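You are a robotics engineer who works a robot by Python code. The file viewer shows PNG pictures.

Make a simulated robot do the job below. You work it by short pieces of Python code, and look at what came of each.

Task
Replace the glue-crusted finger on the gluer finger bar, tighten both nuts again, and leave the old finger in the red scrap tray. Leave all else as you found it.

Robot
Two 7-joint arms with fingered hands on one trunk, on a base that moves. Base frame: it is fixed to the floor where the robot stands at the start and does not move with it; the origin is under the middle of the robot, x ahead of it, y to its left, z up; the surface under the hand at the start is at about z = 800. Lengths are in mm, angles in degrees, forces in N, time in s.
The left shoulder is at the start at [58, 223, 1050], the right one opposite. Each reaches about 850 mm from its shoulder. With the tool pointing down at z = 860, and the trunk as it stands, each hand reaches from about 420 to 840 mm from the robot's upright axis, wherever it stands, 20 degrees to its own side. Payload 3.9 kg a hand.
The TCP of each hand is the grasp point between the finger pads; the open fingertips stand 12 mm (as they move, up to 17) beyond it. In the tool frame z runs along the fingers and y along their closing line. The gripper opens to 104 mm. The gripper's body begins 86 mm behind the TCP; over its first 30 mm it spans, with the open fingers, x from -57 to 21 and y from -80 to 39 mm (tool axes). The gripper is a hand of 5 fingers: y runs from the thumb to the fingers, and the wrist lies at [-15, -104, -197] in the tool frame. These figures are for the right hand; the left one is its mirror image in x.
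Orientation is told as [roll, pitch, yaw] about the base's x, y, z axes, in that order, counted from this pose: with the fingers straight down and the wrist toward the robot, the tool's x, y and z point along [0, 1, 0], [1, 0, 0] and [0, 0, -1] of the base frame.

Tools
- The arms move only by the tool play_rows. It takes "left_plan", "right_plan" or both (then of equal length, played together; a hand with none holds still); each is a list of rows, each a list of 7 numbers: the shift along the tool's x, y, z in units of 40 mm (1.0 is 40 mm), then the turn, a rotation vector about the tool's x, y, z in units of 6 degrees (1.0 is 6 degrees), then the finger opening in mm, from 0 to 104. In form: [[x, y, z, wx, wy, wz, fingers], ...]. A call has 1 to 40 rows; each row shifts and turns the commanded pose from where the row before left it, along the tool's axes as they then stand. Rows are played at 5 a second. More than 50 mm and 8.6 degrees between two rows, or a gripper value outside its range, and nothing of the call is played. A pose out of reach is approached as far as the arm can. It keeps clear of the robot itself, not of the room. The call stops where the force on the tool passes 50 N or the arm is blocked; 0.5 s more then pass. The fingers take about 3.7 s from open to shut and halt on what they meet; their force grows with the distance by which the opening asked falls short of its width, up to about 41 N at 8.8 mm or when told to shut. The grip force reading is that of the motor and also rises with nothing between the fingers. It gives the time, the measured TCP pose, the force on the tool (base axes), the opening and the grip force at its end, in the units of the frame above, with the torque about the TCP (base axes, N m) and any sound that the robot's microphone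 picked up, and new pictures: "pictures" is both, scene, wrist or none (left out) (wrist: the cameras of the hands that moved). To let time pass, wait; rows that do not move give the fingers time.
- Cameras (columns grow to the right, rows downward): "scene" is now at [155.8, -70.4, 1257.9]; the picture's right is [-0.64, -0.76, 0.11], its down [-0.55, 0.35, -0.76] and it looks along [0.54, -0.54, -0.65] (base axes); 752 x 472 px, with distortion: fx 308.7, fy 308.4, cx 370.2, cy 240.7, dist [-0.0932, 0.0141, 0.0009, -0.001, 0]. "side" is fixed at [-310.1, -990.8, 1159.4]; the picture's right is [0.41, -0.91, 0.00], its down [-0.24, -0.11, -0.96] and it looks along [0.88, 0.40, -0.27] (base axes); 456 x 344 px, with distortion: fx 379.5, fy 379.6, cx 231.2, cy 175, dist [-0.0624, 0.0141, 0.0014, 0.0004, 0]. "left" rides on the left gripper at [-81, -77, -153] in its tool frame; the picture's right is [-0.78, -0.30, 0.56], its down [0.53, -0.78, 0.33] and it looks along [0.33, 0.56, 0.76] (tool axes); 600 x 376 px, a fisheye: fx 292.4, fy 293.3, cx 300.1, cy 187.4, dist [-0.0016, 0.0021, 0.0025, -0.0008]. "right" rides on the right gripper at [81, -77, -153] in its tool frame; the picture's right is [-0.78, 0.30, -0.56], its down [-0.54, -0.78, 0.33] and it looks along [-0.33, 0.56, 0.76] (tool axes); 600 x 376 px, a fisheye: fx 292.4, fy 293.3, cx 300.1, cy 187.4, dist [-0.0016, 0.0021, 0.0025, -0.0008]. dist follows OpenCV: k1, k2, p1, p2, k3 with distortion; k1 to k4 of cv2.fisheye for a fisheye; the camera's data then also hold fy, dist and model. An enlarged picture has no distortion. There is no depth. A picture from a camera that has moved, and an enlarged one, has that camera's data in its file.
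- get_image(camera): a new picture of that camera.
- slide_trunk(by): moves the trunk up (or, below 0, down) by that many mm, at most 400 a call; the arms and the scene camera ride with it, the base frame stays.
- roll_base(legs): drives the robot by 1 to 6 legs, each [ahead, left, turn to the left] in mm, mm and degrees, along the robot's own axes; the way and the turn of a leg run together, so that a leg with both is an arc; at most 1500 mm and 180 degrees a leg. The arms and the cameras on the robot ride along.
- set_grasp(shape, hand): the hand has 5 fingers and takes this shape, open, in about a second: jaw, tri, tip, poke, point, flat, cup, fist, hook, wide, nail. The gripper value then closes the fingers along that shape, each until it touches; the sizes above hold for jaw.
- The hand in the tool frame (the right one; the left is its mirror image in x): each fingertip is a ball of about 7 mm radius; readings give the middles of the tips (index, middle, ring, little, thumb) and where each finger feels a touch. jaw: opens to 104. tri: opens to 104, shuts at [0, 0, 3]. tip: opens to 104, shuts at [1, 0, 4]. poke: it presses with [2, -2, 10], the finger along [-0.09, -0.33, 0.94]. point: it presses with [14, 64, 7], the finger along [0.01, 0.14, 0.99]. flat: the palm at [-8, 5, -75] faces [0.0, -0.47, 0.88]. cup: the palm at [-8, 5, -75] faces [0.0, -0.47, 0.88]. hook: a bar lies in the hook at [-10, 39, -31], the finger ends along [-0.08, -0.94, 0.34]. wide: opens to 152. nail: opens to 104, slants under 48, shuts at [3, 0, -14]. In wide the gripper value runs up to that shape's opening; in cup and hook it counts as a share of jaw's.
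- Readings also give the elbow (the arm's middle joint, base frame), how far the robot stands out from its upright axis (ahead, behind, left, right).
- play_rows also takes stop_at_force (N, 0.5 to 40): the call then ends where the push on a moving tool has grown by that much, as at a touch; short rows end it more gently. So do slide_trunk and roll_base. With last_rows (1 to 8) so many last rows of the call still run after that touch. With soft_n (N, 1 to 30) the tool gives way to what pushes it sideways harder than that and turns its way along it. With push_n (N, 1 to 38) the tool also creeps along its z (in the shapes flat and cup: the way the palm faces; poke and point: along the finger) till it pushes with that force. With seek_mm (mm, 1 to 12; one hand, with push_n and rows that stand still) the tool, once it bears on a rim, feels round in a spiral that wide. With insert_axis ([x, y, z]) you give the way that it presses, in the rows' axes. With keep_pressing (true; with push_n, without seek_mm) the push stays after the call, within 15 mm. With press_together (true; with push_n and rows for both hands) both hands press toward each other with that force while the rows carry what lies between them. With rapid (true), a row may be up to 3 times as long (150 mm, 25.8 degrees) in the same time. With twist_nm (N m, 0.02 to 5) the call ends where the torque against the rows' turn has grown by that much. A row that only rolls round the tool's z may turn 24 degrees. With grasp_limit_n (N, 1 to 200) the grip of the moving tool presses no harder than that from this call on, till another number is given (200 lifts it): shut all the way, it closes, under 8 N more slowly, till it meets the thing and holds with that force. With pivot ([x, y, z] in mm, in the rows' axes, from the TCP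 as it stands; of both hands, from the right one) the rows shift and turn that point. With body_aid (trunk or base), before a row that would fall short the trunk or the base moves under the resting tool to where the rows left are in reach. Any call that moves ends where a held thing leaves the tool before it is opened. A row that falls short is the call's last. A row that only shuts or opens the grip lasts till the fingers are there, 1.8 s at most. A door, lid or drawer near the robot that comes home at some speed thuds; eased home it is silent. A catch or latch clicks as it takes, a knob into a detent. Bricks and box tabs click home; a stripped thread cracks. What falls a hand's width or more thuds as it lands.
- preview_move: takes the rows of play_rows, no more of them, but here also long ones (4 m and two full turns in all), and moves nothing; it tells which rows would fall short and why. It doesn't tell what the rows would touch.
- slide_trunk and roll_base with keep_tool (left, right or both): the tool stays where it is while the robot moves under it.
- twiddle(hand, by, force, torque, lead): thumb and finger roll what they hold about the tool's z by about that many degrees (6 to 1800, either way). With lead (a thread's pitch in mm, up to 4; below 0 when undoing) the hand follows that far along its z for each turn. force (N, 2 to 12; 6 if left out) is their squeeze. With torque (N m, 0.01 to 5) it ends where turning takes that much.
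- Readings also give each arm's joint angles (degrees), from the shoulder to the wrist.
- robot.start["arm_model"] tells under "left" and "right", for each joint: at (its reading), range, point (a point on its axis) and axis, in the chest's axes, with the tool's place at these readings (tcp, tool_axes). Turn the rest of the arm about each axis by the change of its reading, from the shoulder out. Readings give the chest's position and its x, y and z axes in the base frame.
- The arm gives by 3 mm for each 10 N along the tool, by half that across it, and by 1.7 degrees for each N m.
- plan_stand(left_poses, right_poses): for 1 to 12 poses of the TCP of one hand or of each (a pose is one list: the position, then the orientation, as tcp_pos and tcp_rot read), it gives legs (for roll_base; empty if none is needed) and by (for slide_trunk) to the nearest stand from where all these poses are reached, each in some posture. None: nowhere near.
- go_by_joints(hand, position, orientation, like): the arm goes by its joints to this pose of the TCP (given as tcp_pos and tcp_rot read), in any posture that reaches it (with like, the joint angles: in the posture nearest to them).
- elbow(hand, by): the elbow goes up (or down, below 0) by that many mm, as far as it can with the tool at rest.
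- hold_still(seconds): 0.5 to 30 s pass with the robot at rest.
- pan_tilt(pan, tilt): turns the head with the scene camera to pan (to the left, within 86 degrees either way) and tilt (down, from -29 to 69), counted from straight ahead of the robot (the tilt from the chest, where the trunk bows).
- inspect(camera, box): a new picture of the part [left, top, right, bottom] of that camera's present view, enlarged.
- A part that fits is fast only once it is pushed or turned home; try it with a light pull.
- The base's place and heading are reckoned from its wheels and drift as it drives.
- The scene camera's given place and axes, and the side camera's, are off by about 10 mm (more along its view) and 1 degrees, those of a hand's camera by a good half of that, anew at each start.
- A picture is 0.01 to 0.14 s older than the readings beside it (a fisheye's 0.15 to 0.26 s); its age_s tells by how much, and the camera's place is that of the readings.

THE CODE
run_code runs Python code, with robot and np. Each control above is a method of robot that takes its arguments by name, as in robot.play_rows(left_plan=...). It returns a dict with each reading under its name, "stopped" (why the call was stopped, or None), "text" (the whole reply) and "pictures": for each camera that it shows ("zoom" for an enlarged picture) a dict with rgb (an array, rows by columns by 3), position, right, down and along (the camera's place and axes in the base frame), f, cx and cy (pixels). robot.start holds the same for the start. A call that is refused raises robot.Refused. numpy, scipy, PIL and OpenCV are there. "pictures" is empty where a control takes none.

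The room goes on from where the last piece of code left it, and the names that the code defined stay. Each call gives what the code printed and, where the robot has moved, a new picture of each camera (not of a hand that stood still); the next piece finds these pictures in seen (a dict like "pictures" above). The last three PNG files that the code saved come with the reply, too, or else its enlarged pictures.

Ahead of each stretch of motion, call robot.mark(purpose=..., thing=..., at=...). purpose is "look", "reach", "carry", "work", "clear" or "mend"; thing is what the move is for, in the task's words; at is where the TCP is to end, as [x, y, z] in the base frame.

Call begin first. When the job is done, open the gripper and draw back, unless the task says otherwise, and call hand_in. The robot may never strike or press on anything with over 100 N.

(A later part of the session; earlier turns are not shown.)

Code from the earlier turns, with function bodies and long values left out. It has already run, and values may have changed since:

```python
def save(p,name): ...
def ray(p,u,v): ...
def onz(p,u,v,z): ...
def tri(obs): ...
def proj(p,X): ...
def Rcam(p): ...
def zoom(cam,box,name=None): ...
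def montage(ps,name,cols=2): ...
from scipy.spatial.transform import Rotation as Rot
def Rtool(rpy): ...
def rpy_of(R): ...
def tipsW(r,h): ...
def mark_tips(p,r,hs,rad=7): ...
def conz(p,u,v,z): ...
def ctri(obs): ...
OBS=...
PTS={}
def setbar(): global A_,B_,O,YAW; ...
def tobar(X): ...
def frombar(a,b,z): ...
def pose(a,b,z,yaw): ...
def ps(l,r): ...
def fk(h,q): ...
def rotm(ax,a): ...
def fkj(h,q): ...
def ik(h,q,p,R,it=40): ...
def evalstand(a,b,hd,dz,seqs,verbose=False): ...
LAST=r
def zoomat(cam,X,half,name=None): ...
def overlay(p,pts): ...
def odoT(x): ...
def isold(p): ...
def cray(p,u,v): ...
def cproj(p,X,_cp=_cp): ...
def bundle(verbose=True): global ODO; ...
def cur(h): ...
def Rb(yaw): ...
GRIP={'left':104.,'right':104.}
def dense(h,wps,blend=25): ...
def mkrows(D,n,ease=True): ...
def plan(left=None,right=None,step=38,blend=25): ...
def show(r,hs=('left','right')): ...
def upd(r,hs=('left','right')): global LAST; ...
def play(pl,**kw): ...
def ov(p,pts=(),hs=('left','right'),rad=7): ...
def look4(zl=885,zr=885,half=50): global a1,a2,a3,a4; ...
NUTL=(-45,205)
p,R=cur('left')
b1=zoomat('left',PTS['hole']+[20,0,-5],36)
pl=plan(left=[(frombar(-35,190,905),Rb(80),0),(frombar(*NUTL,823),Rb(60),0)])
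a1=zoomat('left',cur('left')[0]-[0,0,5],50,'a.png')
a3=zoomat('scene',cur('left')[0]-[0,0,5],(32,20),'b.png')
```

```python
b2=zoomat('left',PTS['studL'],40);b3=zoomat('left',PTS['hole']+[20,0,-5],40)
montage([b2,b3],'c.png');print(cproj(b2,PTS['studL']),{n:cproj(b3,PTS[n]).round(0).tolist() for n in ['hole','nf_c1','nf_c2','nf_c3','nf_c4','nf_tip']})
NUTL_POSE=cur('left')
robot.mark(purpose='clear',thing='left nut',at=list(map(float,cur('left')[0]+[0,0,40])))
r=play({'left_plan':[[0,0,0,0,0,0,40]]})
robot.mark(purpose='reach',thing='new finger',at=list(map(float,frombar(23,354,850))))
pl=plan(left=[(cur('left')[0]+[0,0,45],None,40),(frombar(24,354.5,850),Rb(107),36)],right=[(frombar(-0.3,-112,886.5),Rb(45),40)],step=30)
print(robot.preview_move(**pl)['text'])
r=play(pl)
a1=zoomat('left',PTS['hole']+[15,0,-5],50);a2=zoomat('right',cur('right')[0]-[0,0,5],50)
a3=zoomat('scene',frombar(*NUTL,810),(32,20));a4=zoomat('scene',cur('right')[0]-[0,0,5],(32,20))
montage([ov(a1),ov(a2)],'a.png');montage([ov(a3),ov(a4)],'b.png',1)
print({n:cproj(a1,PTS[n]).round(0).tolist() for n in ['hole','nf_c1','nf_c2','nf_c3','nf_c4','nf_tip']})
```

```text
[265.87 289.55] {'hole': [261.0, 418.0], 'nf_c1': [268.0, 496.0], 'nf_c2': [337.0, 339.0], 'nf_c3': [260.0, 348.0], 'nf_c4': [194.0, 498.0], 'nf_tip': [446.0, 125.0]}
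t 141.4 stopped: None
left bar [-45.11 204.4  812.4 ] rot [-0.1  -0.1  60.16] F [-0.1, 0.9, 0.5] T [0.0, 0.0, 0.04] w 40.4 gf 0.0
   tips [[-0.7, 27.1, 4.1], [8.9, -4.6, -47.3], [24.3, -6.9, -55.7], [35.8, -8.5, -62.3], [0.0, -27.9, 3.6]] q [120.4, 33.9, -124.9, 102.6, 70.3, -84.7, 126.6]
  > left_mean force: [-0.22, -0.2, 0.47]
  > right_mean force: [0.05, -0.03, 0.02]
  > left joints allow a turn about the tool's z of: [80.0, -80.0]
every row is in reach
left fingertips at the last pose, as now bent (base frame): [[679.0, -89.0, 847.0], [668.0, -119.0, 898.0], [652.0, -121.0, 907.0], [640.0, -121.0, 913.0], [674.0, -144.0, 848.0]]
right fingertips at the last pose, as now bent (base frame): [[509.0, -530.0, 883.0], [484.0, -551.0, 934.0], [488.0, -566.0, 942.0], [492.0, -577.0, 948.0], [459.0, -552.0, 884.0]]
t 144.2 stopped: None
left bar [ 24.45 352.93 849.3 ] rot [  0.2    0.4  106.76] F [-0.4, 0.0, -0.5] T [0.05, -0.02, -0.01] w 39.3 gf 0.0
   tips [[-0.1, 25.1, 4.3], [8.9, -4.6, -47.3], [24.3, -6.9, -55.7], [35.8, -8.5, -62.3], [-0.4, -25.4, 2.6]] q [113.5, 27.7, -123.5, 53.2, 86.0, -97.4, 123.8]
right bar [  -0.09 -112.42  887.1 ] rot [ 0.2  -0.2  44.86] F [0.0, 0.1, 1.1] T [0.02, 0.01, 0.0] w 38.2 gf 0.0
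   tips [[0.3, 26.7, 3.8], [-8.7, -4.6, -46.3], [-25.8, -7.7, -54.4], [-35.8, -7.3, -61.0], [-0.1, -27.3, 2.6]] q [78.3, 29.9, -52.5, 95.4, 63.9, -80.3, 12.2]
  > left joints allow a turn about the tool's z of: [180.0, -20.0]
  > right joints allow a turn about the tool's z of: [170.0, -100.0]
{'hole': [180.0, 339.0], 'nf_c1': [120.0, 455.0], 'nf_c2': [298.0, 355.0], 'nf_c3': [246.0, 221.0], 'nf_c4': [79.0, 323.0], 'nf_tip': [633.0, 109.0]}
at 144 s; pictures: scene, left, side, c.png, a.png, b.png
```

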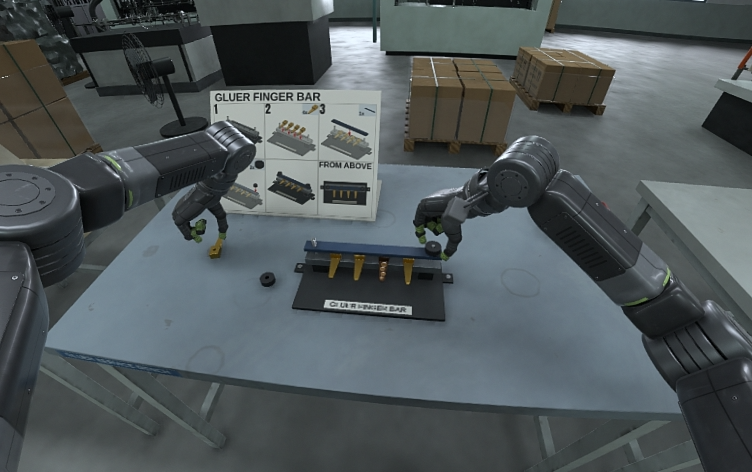

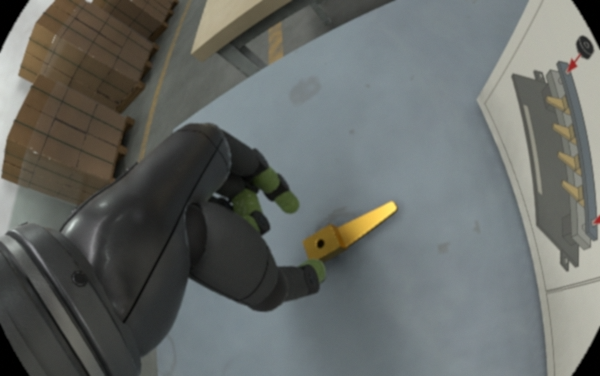

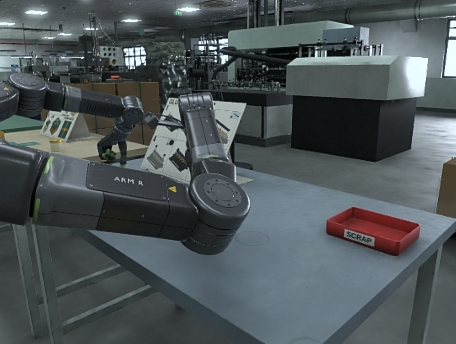

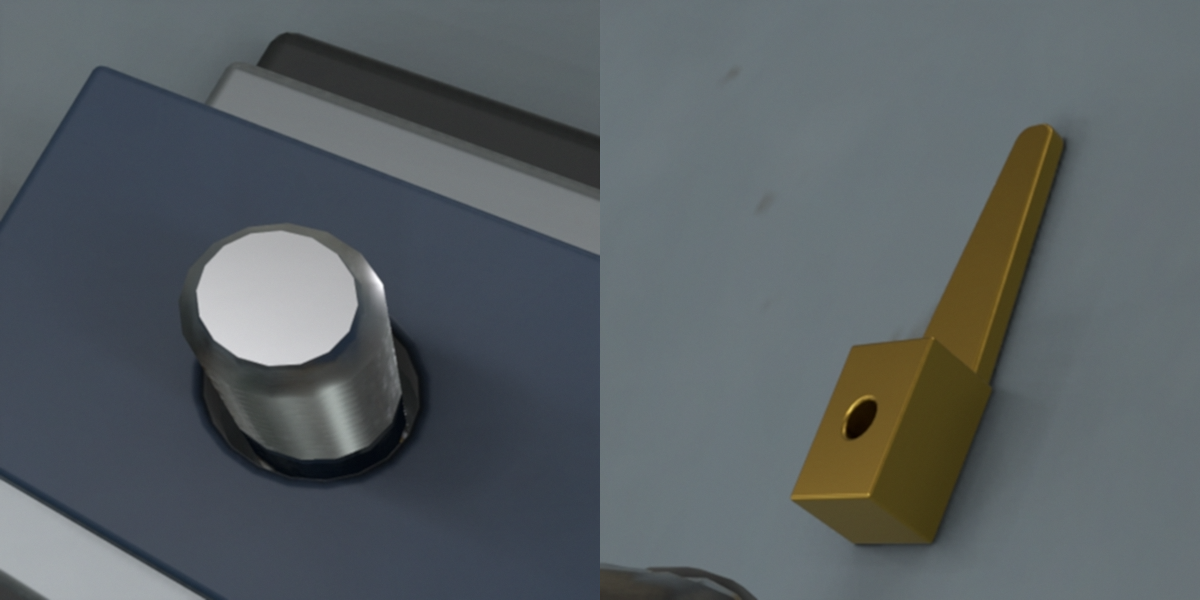

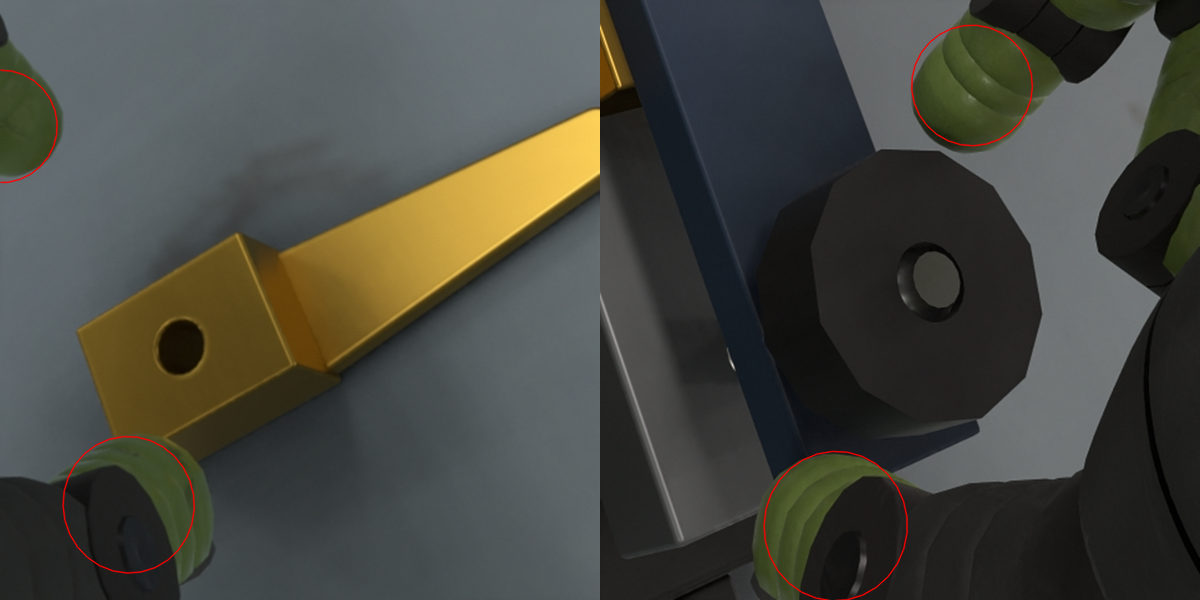

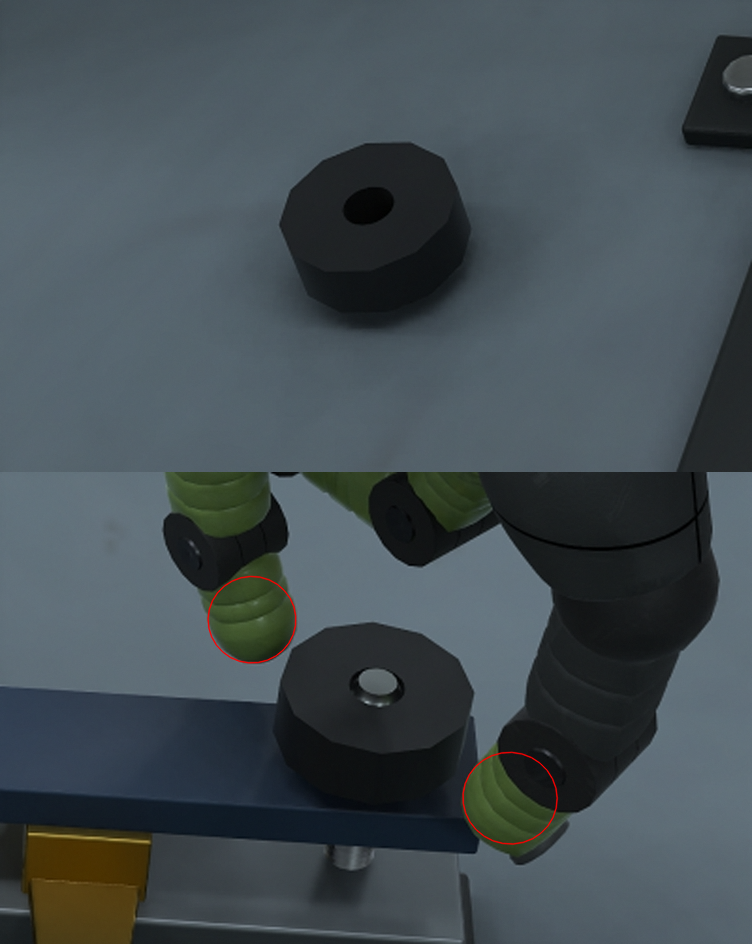

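```python
OBS['studL']+=[(b2,277,297)]
OBS['hole']+=[(b3,260,417),(a1,180,347)];OBS['nf_c1']+=[(b3,269,496)];OBS['nf_c2']+=[(b3,333,339),(a1,294,363)];OBS['nf_c3']+=[(b3,252,347),(a1,239,234)];OBS['nf_c4']+=[(b3,191,497),(a1,77,331)];OBS['nf_tip']+=[(b3,440,126)]
OBS['studR']+=[(a2,337,279),(a4,378,210)]
NUTL_OBS=(a3,368,205)
robot.mark(purpose='work',thing='right nut',at=list(map(float,frombar(0,-112,897))))
r=upd(robot.twiddle(hand='right',by=-1800,force=10,lead=-1.25),['right'])
def look2(h,half=50,dz=5,o=True):
    global a1,a3
    a1=zoomat(h,cur(h)[0]-[0,0,dz],half);a3=zoomat('scene',cur(h)[0]-[0,0,dz],(32,20))
    save(ov(a1,hs=[h]) if o else a1,'a.png');save(ov(a3,hs=[h]) if o else a3,'b.png')
look2('right')
```

```text
t 216.0 stopped: None
right bar [  -0.37 -111.99  889.6 ] rot [ -0.7   -0.7  124.86] F [0.2, -1.2, 0.0] T [0.0, 0.04, 0.01] w 32.8 gf 0.1
   tips [[-0.2, 26.0, 3.8], [-8.1, -4.3, -48.6], [-24.7, -7.2, -56.5], [-36.7, -8.2, -62.8], [0.3, -25.3, 3.4]] q [94.4, 16.5, -67.7, 50.6, 110.8, -99.5, -83.2]
  > left_mean force: [-0.01, 0.04, 0.13]
  > right_mean force: [-0.16, 0.08, -0.03]
  > fingers rolled: -980.0
  > strokes: 6
at 216 s; pictures: scene, right, side, a.png, b.png
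```

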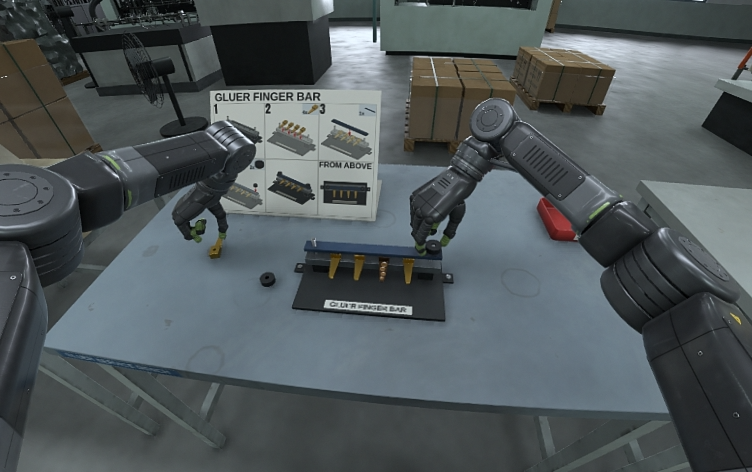

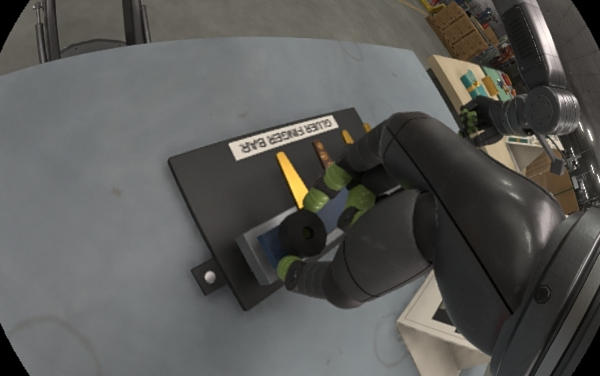

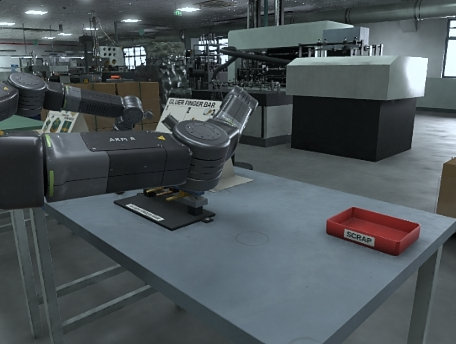

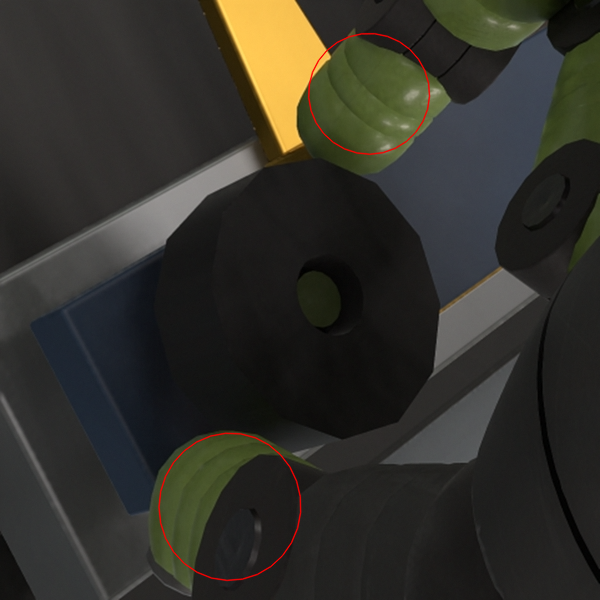

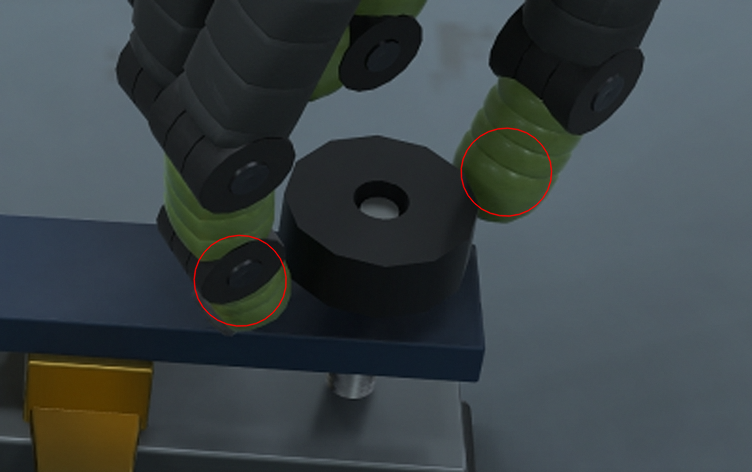

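```python
b4=zoomat('right',PTS['boltR'],25,'c.png');print(cproj(b4,PTS['boltR']))
r=upd(robot.twiddle(hand='right',by=-1800,force=8,lead=-1.25),['right'])
look2('right')
```

```text
[311.92 289.88]
t 258.4 stopped: it has come off its thread and is still held
right bar [   0.62 -111.5   894.9 ] rot [ -0.6   -0.6  135.06] F [-1.5, 0.9, -1.1] T [0.01, 0.02, -0.02] w 23.7 gf 7.7
   tips [[-0.3, 19.2, 4.2], [-8.2, -2.5, -58.3], [-26.1, -3.9, -65.8], [-36.7, -5.3, -70.3], [0.1, -18.7, 3.1]] q [95.6, 11.1, -66.0, 41.3, 108.1, -107.7, -94.7]
  > right_touch: [[0.6, 14.4, 3.8], -, -, -, [0.2, -13.2, 3.2]]
  > fingers rolled: -550.0
  > strokes: 4
at 258 s; pictures: scene, right, side, c.png, a.png, b.png
```

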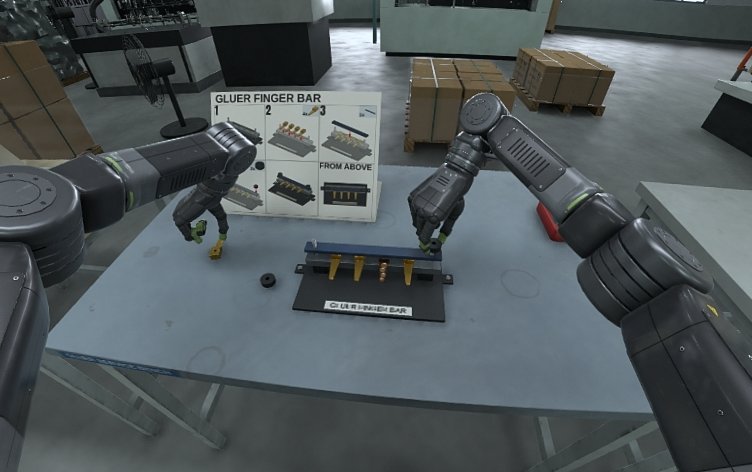

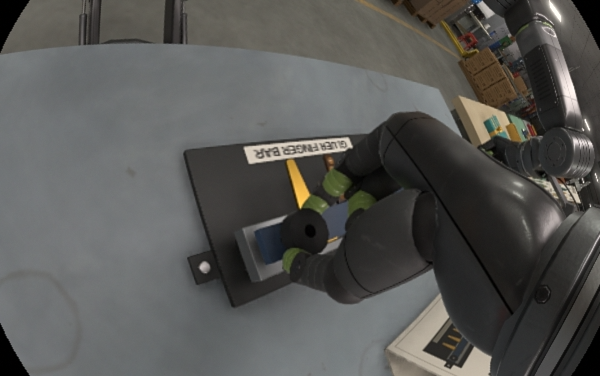

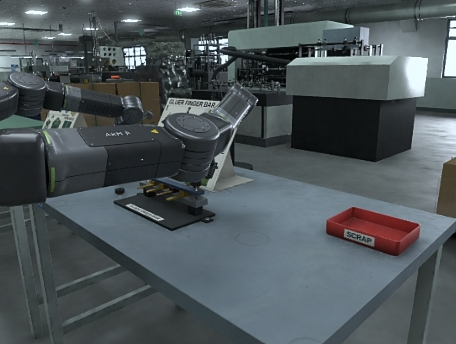

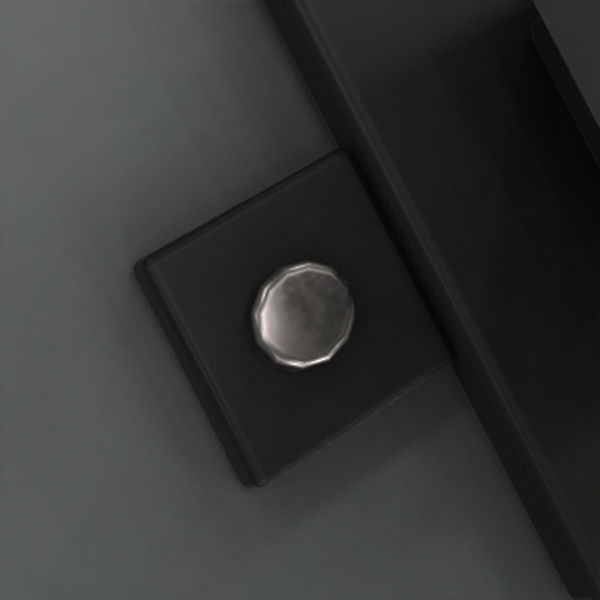

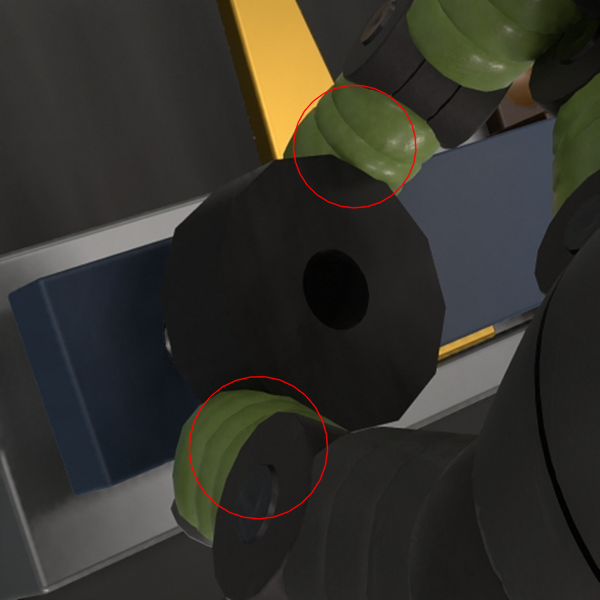

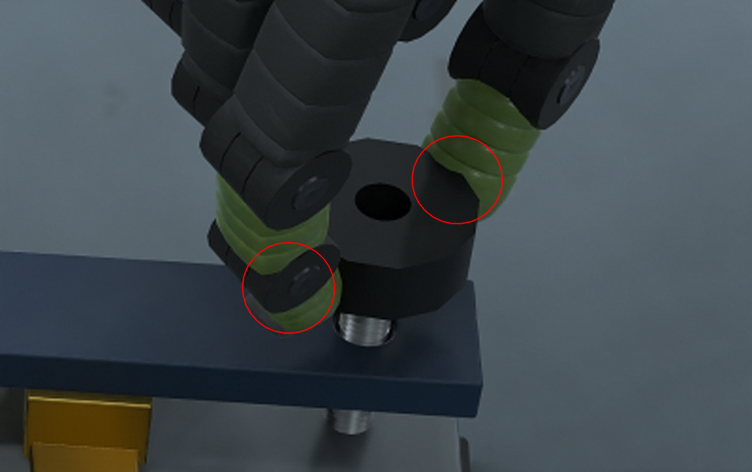

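```python
OBS['boltR']+=[(b4,304,314)]
GRIP['right']=0
NUTR=(20,-215)
robot.mark(purpose='carry',thing='right nut',at=list(map(float,frombar(*NUTR,814))))
p,R=cur('right')
r=play(plan(right=[(p+[0,0,20],None,0)],step=7),stop_at_force=6,grasp_limit_n=10)
assert r['stopped'] is None and r['right_grip_width']>20
pl=plan(right=[(frombar(12,-195,912),Rb(75),0),(frombar(*NUTR,823),Rb(45),0)])
t=robot.preview_move(**pl)['text'];print(t);assert 'every row' in t
r=play(pl)
assert r['stopped'] is None
r=play(plan(right=[(cur('right')[0]-[0,0,14],None,0)],step=1.5),stop_at_force=2.5)
look2('right')
```

```text
t 260.0 stopped: None
right bar [   1.5  -111.27  914.5 ] rot [ -0.8   -0.7  134.96] F [-0.6, -0.4, 0.4] T [-0.03, -0.03, 0.01] w 22.2 gf 10.1
   tips [[0.7, 18.6, 4.6], [-8.2, -2.5, -58.3], [-26.1, -3.9, -65.8], [-36.7, -5.3, -70.3], [0.1, -18.7, 3.1]] q [97.5, 10.4, -65.2, 40.0, 108.3, -109.4, -94.0]
  > right_touch: [[1.0, 14.1, 4.0], -, -, -, [-0.1, -13.6, 2.2]]
  > right joints allow a turn about the tool's z of: [260.0, -10.0]
every row is in reach
right fingertips at the last pose, as now bent (base frame): [[481.0, -637.0, 820.0], [466.0, -653.0, 883.0], [471.0, -670.0, 890.0], [475.0, -681.0, 895.0], [447.0, -653.0, 821.0]]
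t 263.4 stopped: None
right bar [  20.08 -216.03  823.4 ] rot [-0.1  -0.1  45.16] F [-0.2, -0.9, -0.3] T [0.03, -0.02, 0.02] w 22.1 gf 10.6
   tips [[0.0, 18.5, 3.6], [-8.2, -2.5, -58.3], [-26.1, -3.9, -65.8], [-36.7, -5.3, -70.3], [0.1, -18.7, 3.1]] q [82.9, 47.5, -70.8, 92.5, 78.6, -59.8, 0.3]
  > right_touch: [[-0.4, 14.4, 4.8], -, -, -, [-0.1, -14.4, 2.9]]
  > right joints allow a turn about the tool's z of: [190.0, -100.0]
t 266.1 stopped: stopped in row 11 (right hand): the force on the tool changed by as much as was asked; the commanded pose now lies on the row's line, as far along as the tool got
right bar [  19.8  -216.99  813.6 ] rot [-0.3   0.   45.36] F [0.7, -0.7, 2.5] T [-0.01, -0.01, 0.01] w 21.3 gf 9.9
   tips [[0.0, 18.5, 3.6], [-8.2, -2.5, -58.3], [-26.1, -3.9, -65.8], [-36.7, -5.3, -70.3], [0.1, -18.7, 3.1]] q [81.8, 47.4, -71.0, 92.3, 77.8, -58.9, 0.1]
  > right_touch: [[0.1, 13.5, 4.0], -, -, -, [-0.1, -13.7, 2.6]]
  > right joints allow a turn about the tool's z of: [190.0, -100.0]
  > stopped in row 11 (right hand): the force on the tool changed by as much as was asked; the commanded pose now lies on the row's line, as far along as the tool got
at 266 s; pictures: scene, right, side, a.png, b.png
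```

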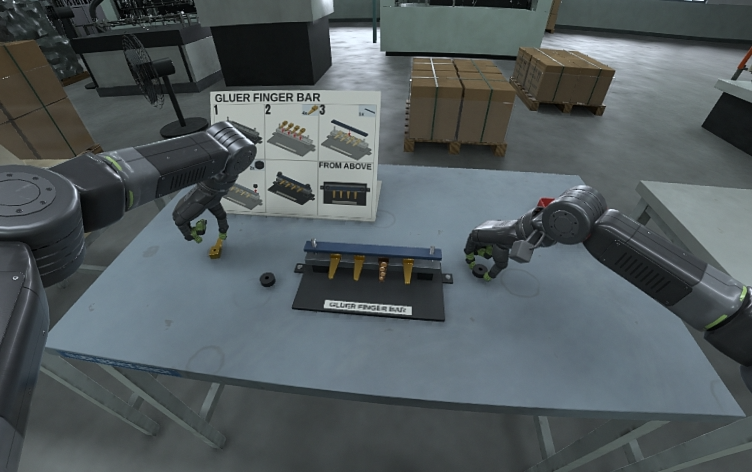

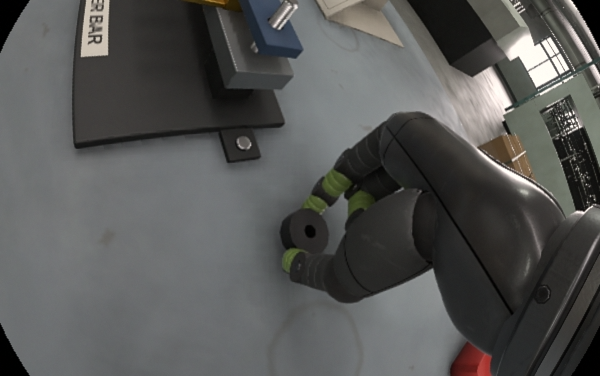

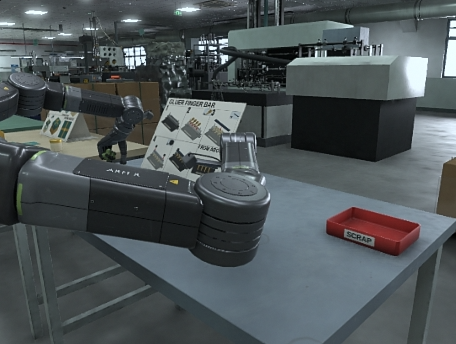

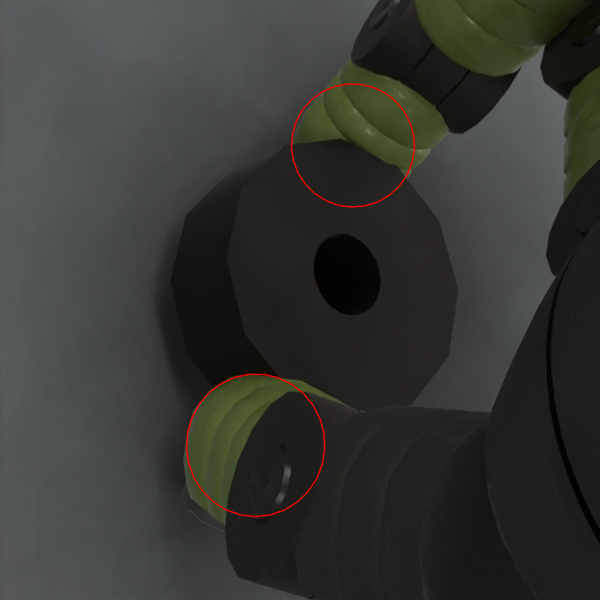

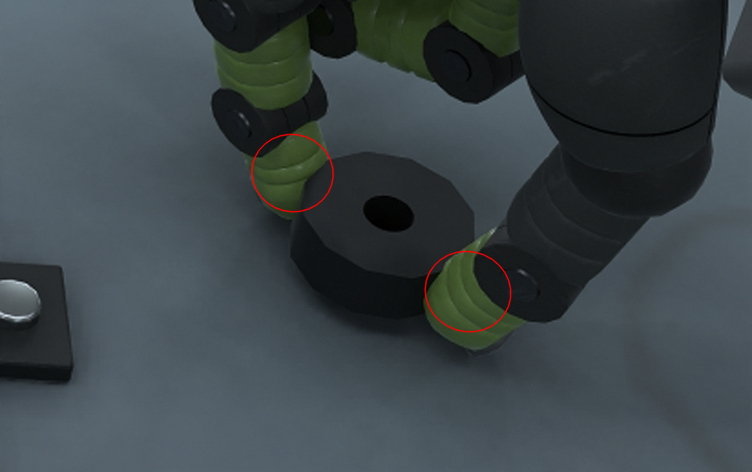

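```python
NUTR_POSE=cur('right');print('nutR top',tobar(ctri([(a1,347,274),(a3,388,213)])[0]))
c1=zoomat('scene',frombar(0,105,875),(24,15));c2=zoomat('scene',frombar(0,-105,875),(24,15))
robot.mark(purpose='clear',thing='right nut',at=list(map(float,cur('right')[0]+[0,0,60])))
r=play({'right_plan':[[0,0,0,0,0,0,40]]})
robot.mark(purpose='reach',thing='clamp strip',at=list(map(float,frombar(0,0,872))))
pl=plan(right=[(cur('right')[0]+[0,0,50],None,50),(frombar(12,-175,930),Rb(30),65),(frombar(0,-50,930),Rb(6),80),(frombar(0,0,915),Rb(0),90)])
t=robot.preview_move(**pl)['text'];print(t);assert 'every row' in t
r=play(pl)
r=upd(robot.set_grasp(shape='tri',hand='right'),['right']);GRIP['right']=104
c3=zoomat('right',PTS['studL'],30);c4=zoomat('right',frombar(0,0,865),50)
montage([c1,c2],'a.png',1);montage([c3,c4],'b.png')
print(cproj(c1,PTS['studL']),cproj(c2,PTS['studR']),cproj(c3,PTS['studL']))
```

```text
nutR top [  20.59 -217.59  815.17]
t 268.4 stopped: None
right bar [  19.14 -216.93  812.5 ] rot [-0.3   0.   45.26] F [1.1, 0.0, 0.8] T [0.01, 0.02, -0.02] w 39.9 gf 0.0
   tips [[0.7, 26.9, 3.9], [-9.1, -3.8, -48.2], [-24.9, -7.3, -56.0], [-37.4, -7.7, -62.1], [0.0, -28.6, 3.5]] q [81.7, 47.4, -71.0, 92.4, 77.6, -58.8, 0.2]
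  > left_mean force: [-0.13, 0.07, -0.13]
  > right_mean force: [0.1, -0.07, 0.37]
  > right joints allow a turn about the tool's z of: [190.0, -100.0]
every row is in reach
right fingertips at the last pose, as now bent (base frame): [[551.0, -446.0, 911.0], [519.0, -444.0, 964.0], [510.0, -457.0, 971.0], [505.0, -468.0, 977.0], [500.0, -426.0, 913.0]]
t 271.6 stopped: None
right bar [  2.1    1.02 916.8 ] rot [ 0.    0.3  -0.24] F [-0.2, 0.1, -0.9] T [0.01, 0.01, 0.0] w 91.7 gf 0.1
   tips [[0.4, 52.0, 3.9], [-8.6, -3.9, -47.1], [-24.9, -7.3, -56.0], [-37.4, -7.7, -62.1], [-0.6, -52.7, 3.5]] q [99.6, 9.2, -78.1, 84.6, 52.8, -92.7, 73.9]
  > right joints allow a turn about the tool's z of: [80.0, -120.0]
t 272.5 stopped: None
right bar [  2.23   0.97 916.8 ] rot [ 0.    0.3  -0.24] F [0.3, -0.7, 0.4] T [-0.02, -0.06, -0.04] w 94.3 gf 0.1
   tips [[9.0, 59.6, 3.0], [-8.6, 54.7, 3.6], [-24.9, -7.3, -56.0], [-37.4, -7.7, -62.1], [-0.1, -59.1, 1.5]] q [99.6, 9.2, -78.1, 84.6, 52.8, -92.7, 73.9]
[322.84 165.51] [439.63 168.75] [323.18 318.66]
at 273 s; pictures: scene, right, side, a.png, b.png
```

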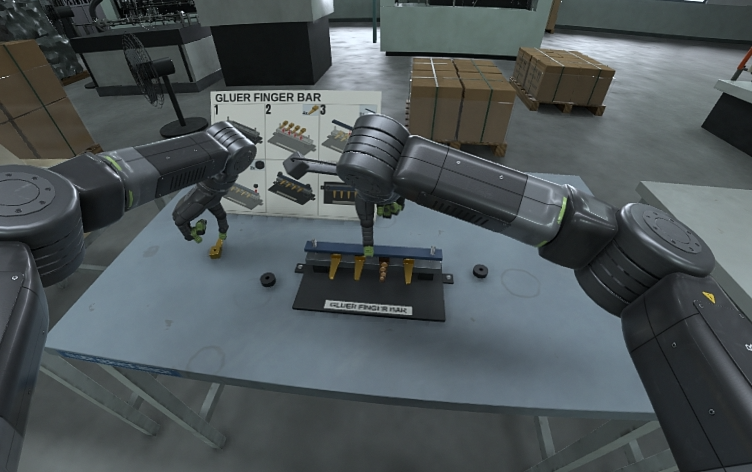

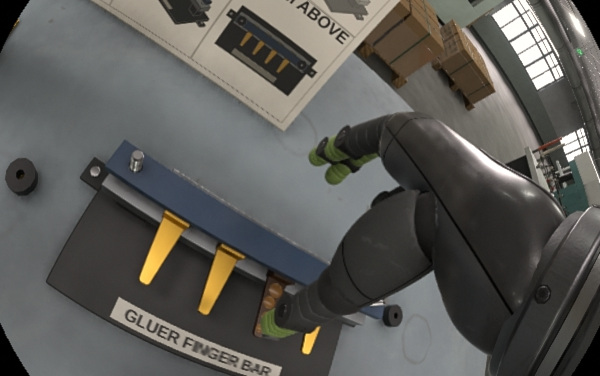

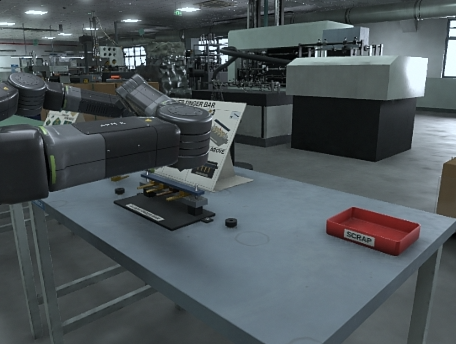

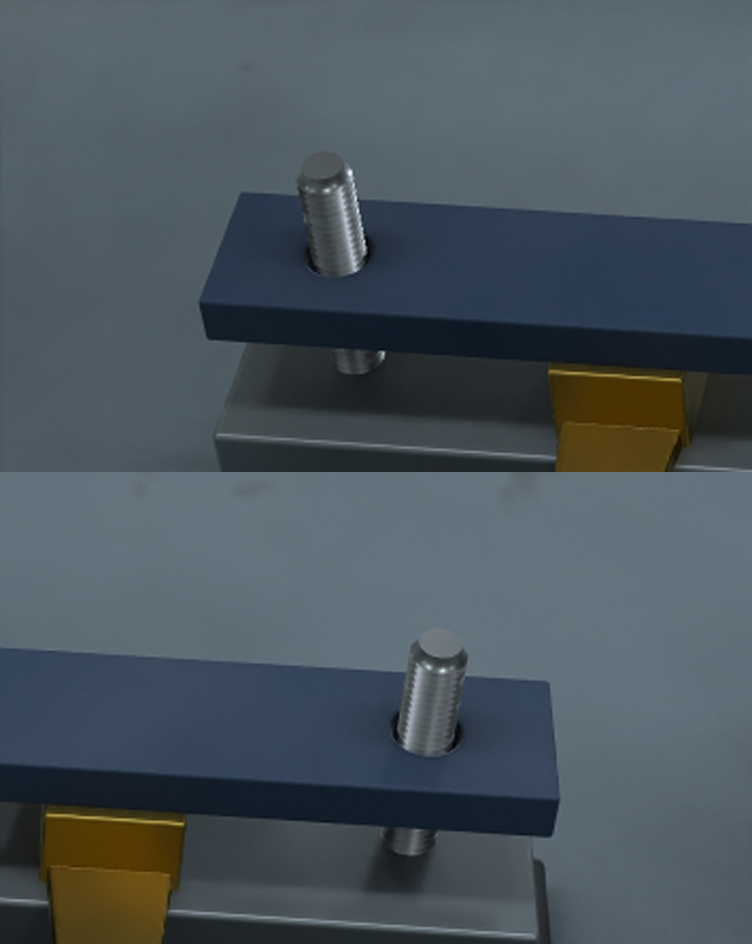

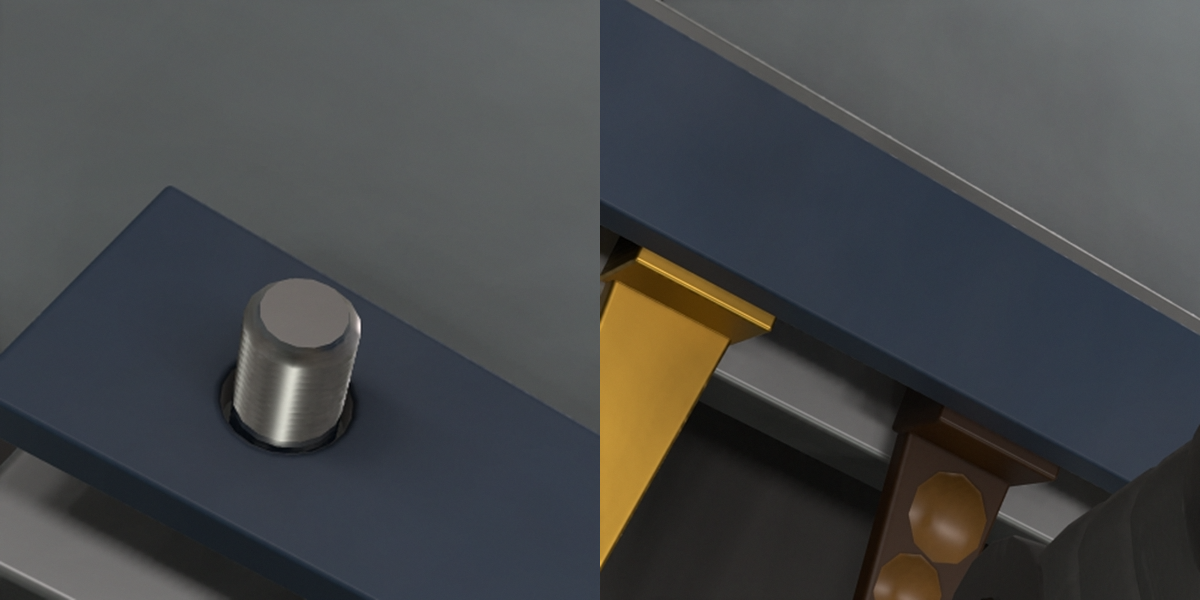

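```python
OBS['studL']+=[(c1,323,165),(c3,305,313)];OBS['studR']+=[(c2,441,171)]
OBS['barFL']+=[(c1,215,434)]
bundle(['studL','studR','boltL','boltR','hole','nf_c1','nf_c2','nf_c3','nf_c4','nf_tip','stripFL','stripFR','barFL','barFR'])
def ona(p,u,v,a):
    o,d=cray(p,u,v);return tobar(o+d*(a-(o-O)@A_)/(d@A_))
print('rail back edge',ona(c4,300,146,18))
print('strip back edge',ona(c4,300,165,12),'front top',ona(c4,300,383,-12),'front bottom',ona(c4,200,330,-12))
print('head front top',ona(c4,40,257,-14),ona(c4,172,328,-14),ona(c4,342,420,-14),ona(c4,455,479,-14))
print('c1',[ona(c1,*uv,-12) for uv in [(200,301),(207,339)]],ona(c1,241,192,12),[ona(c2,*uv,-12) for uv in [(559,327),(553,364)]],ona(c2,550,210,12))
c5=zoomat('side',frombar(0,-100,840),(32,24),'a.png');c6=zoomat('side',frombar(-80,-140,803),(20,15),'b.png')
```

```text
scene [ -6.21  -6.38 -25.68   0.25  -0.23   0.2 ]
side [ 1.2   1.73 -5.46  0.25  0.24  0.25]
left [-1.21  3.23 -0.26 -0.3   0.55  0.5 ]
right [-4.14  7.6   9.74 -0.1  -0.1   0.31]
odo [ 0.73 -0.96  0.08] O [ 525.04 -436.83    0.  ] yaw -21.128392435589735
studL [ 565.44 -332.27  888.48] [ -0.   112.09 888.48] [0.4 0.2 0.6 0.7 0.2 0.3 0.3 0.6 0.3 0.2 0.2 0.2 0.3 1.1]
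studR [ 484.63 -541.39  888.76] [  -0.   -112.09  888.76] [0.6 0.3 0.3 0.2 0.8 1.4 0.5 0.2 0.6 0.5 0.2 0.6 0.1 0.1]
boltL [ 578.74 -295.26  808.66] [ -0.93 151.41 808.66] [0.7 0.1 1.  0.3 0.3 0.6 1.3]
boltR [ 471.07 -579.37  806.12] [   1.04 -152.42  806.12] [1.  0.2 1.5 0.1 0.3 2.5 0.4 0.7]
hole [ 673.97 -115.41  814.72] [ 23.06 353.49 814.72] [0.3 0.5 0.3 0.6 0.5 0.2 0.1]
nf_c1 [ 659.3  -124.05  814.84] [ 12.49 340.15 814.84] [0.3 0.8 0.5 0.3 0.4 0.3]
nf_c2 [ 686.64 -126.    814.3 ] [ 38.7  348.18 814.3 ] [0.3 0.6 0.1 0.4 0.5 0.2 0.2]
nf_c3 [ 688.23 -106.84  814.21] [ 33.27 366.63 814.21] [0.3 0.3 0.4 0.2 0.3 0.2]
nf_c4 [ 661.22 -104.71  814.47] [  7.32 358.88 814.47] [0.1 0.5 0.3 0.7 0.3 0.1]
nf_tip [ 735.23 -120.44  804.16] [ 82.02 370.88 804.16] [0.2 0.8 0.4 0.3 0.3]
stripFL [ 560.86 -311.9   870.8 ] [-11.61 129.45 870.8 ] [0.8 0.4 0.4 0.2 0.2 0.1]
barFL [ 555.54 -310.09  848.87] [-17.24 129.21 848.87] [0.2 0.5 0.  0.4 0.3 0.5 0.3]
stripFR [ 467.32 -553.58  871.94] [ -11.75 -129.71  871.94] [0.3 0.6 0.5 0.5 1.  0.4 0.1 0.3]
barFR [ 462.06 -551.52  849.49] [ -17.4  -129.68  849.49] [0.3 0.5 0.3 0.4 1.5 0.3 0.5]
rail back edge [ 18.     7.03 860.47]
strip back edge [ 12.     8.81 868.26] front top [-12.    -5.16 861.98] front bottom [-12.    10.61 862.14]
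head front top [-14.    34.11 864.67] [-14.    14.78 863.97] [-14.   -12.38 862.77] [-14.   -31.38 862.76]
c1 [array([-12.  , 129.45, 871.38]), array([-12.  , 129.68, 863.65])] [ 12.   129.81 870.81] [array([ -12.  , -129.83,  871.7 ]), array([ -12.  , -130.05,  864.3 ])] [  12.   -130.15  871.19]
at 275 s; pictures: a.png, b.png
```

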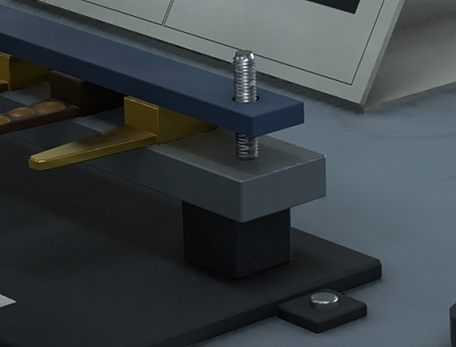

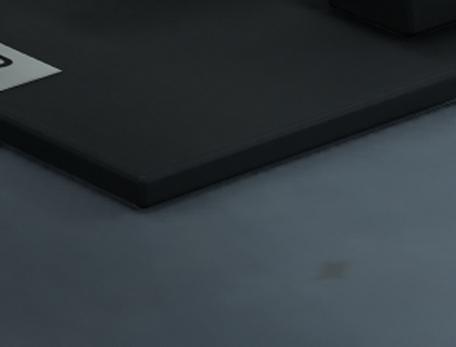

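```python
r=play(plan(right=[(frombar(0.5,0.3,872.3),Rb(0),36)],step=4.5))
look2('right')
```

```text
t 279.8 stopped: None
right bar [ -1.72  -0.1  870.5 ] rot [ 0.   -0.1   0.23] F [0.5, -0.4, -0.4] T [0.06, 0.04, 0.01] w 52.4 gf 0.0
   tips [[7.5, 24.6, 4.4], [-8.7, 25.4, 3.8], [-25.1, -6.5, -55.1], [-36.1, -8.0, -61.9], [0.2, -42.6, 2.9]] q [94.9, 10.3, -80.5, 87.2, 48.4, -90.0, 76.3]
  > right joints allow a turn about the tool's z of: [80.0, -130.0]
at 280 s; pictures: scene, right, side, a.png, b.png
```

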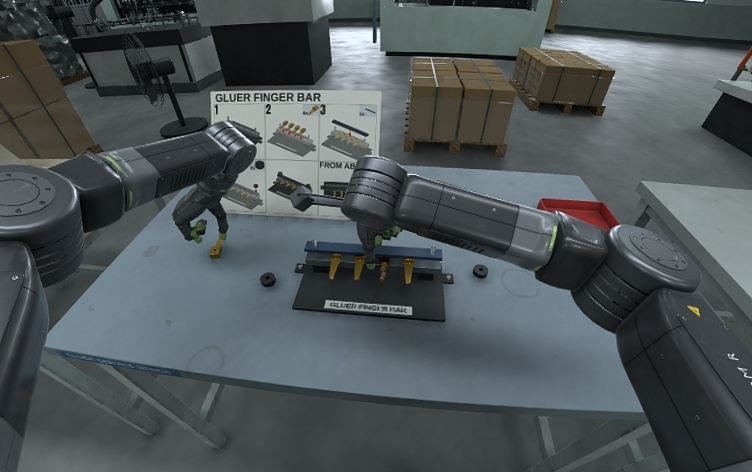

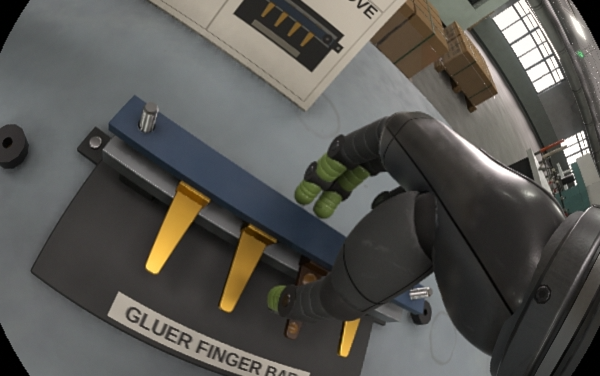

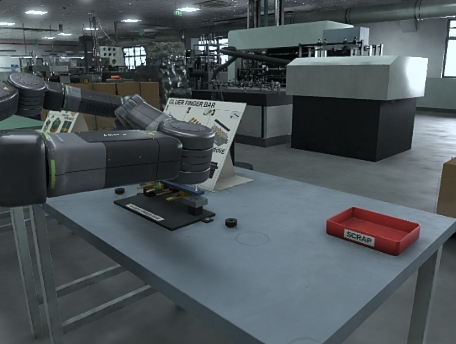

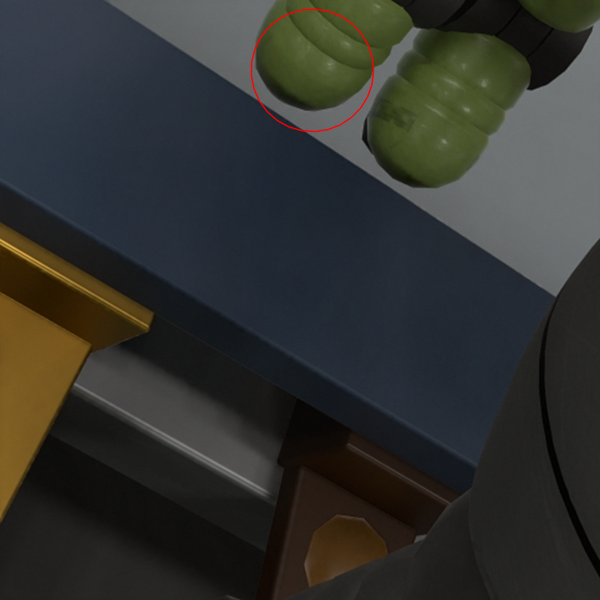

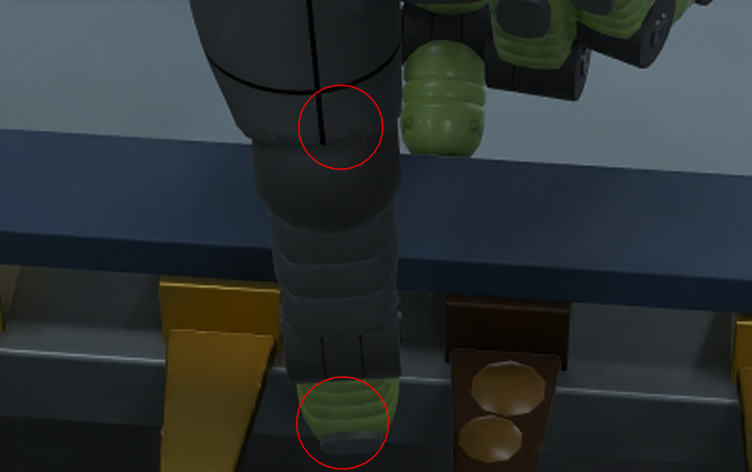

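```python
def meas(h): return np.array(LAST[h+'_tcp_pos'],float),Rtool(LAST[h+'_tcp_rot'])
CMD={h:meas(h) for h in ['left','right']}
def cur(h): return CMD[h][0].copy(),CMD[h][1].copy()
def sync(h): CMD[h]=meas(h)
def play(pl,**kw):
    r=robot.play_rows(**pl,**kw)
    upd(r,[k[:-5] for k in pl])
    for k in pl:
        h=k[:-5];GRIP[h]=pl[k][-1][6]
        if r['stopped'] or 'push_n' in kw or 'soft_n' in kw: sync(h)
        else:
            p,R=CMD[h]
            for row in pl[k]: p=p+R@np.array(row[:3])*40;R=R@Rot.from_rotvec(np.radians(np.array(row[3:6])*6)).as_matrix()
            CMD[h]=(p,R);print('   cmd',h,tobar(p),rpy_of(R)-[0,0,YAW])
    return r
r=play(plan(right=[(frombar(0,0.2,872.2),Rb(0),29)],step=1))
look2('right')
```

```text
t 281.6 stopped: None
right bar [  0.94  -0.04 871.3 ] rot [ 0.    0.   -0.27] F [-0.4, 0.4, -0.4] T [-0.01, 0.01, -0.02] w 30.9 gf 0.1
   tips [[9.6, 22.0, 3.9], [-9.0, 20.6, 3.0], [-25.1, -6.5, -55.1], [-36.7, -8.4, -61.5], [-0.3, -21.3, 2.6]] q [95.0, 10.1, -80.4, 86.7, 48.5, -90.3, 76.4]
  > right joints allow a turn about the tool's z of: [80.0, -130.0]
   cmd right [  0.    0.2 872.2] [ 0.  0. -0.]
at 282 s; pictures: scene, right, side, a.png, b.png
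```

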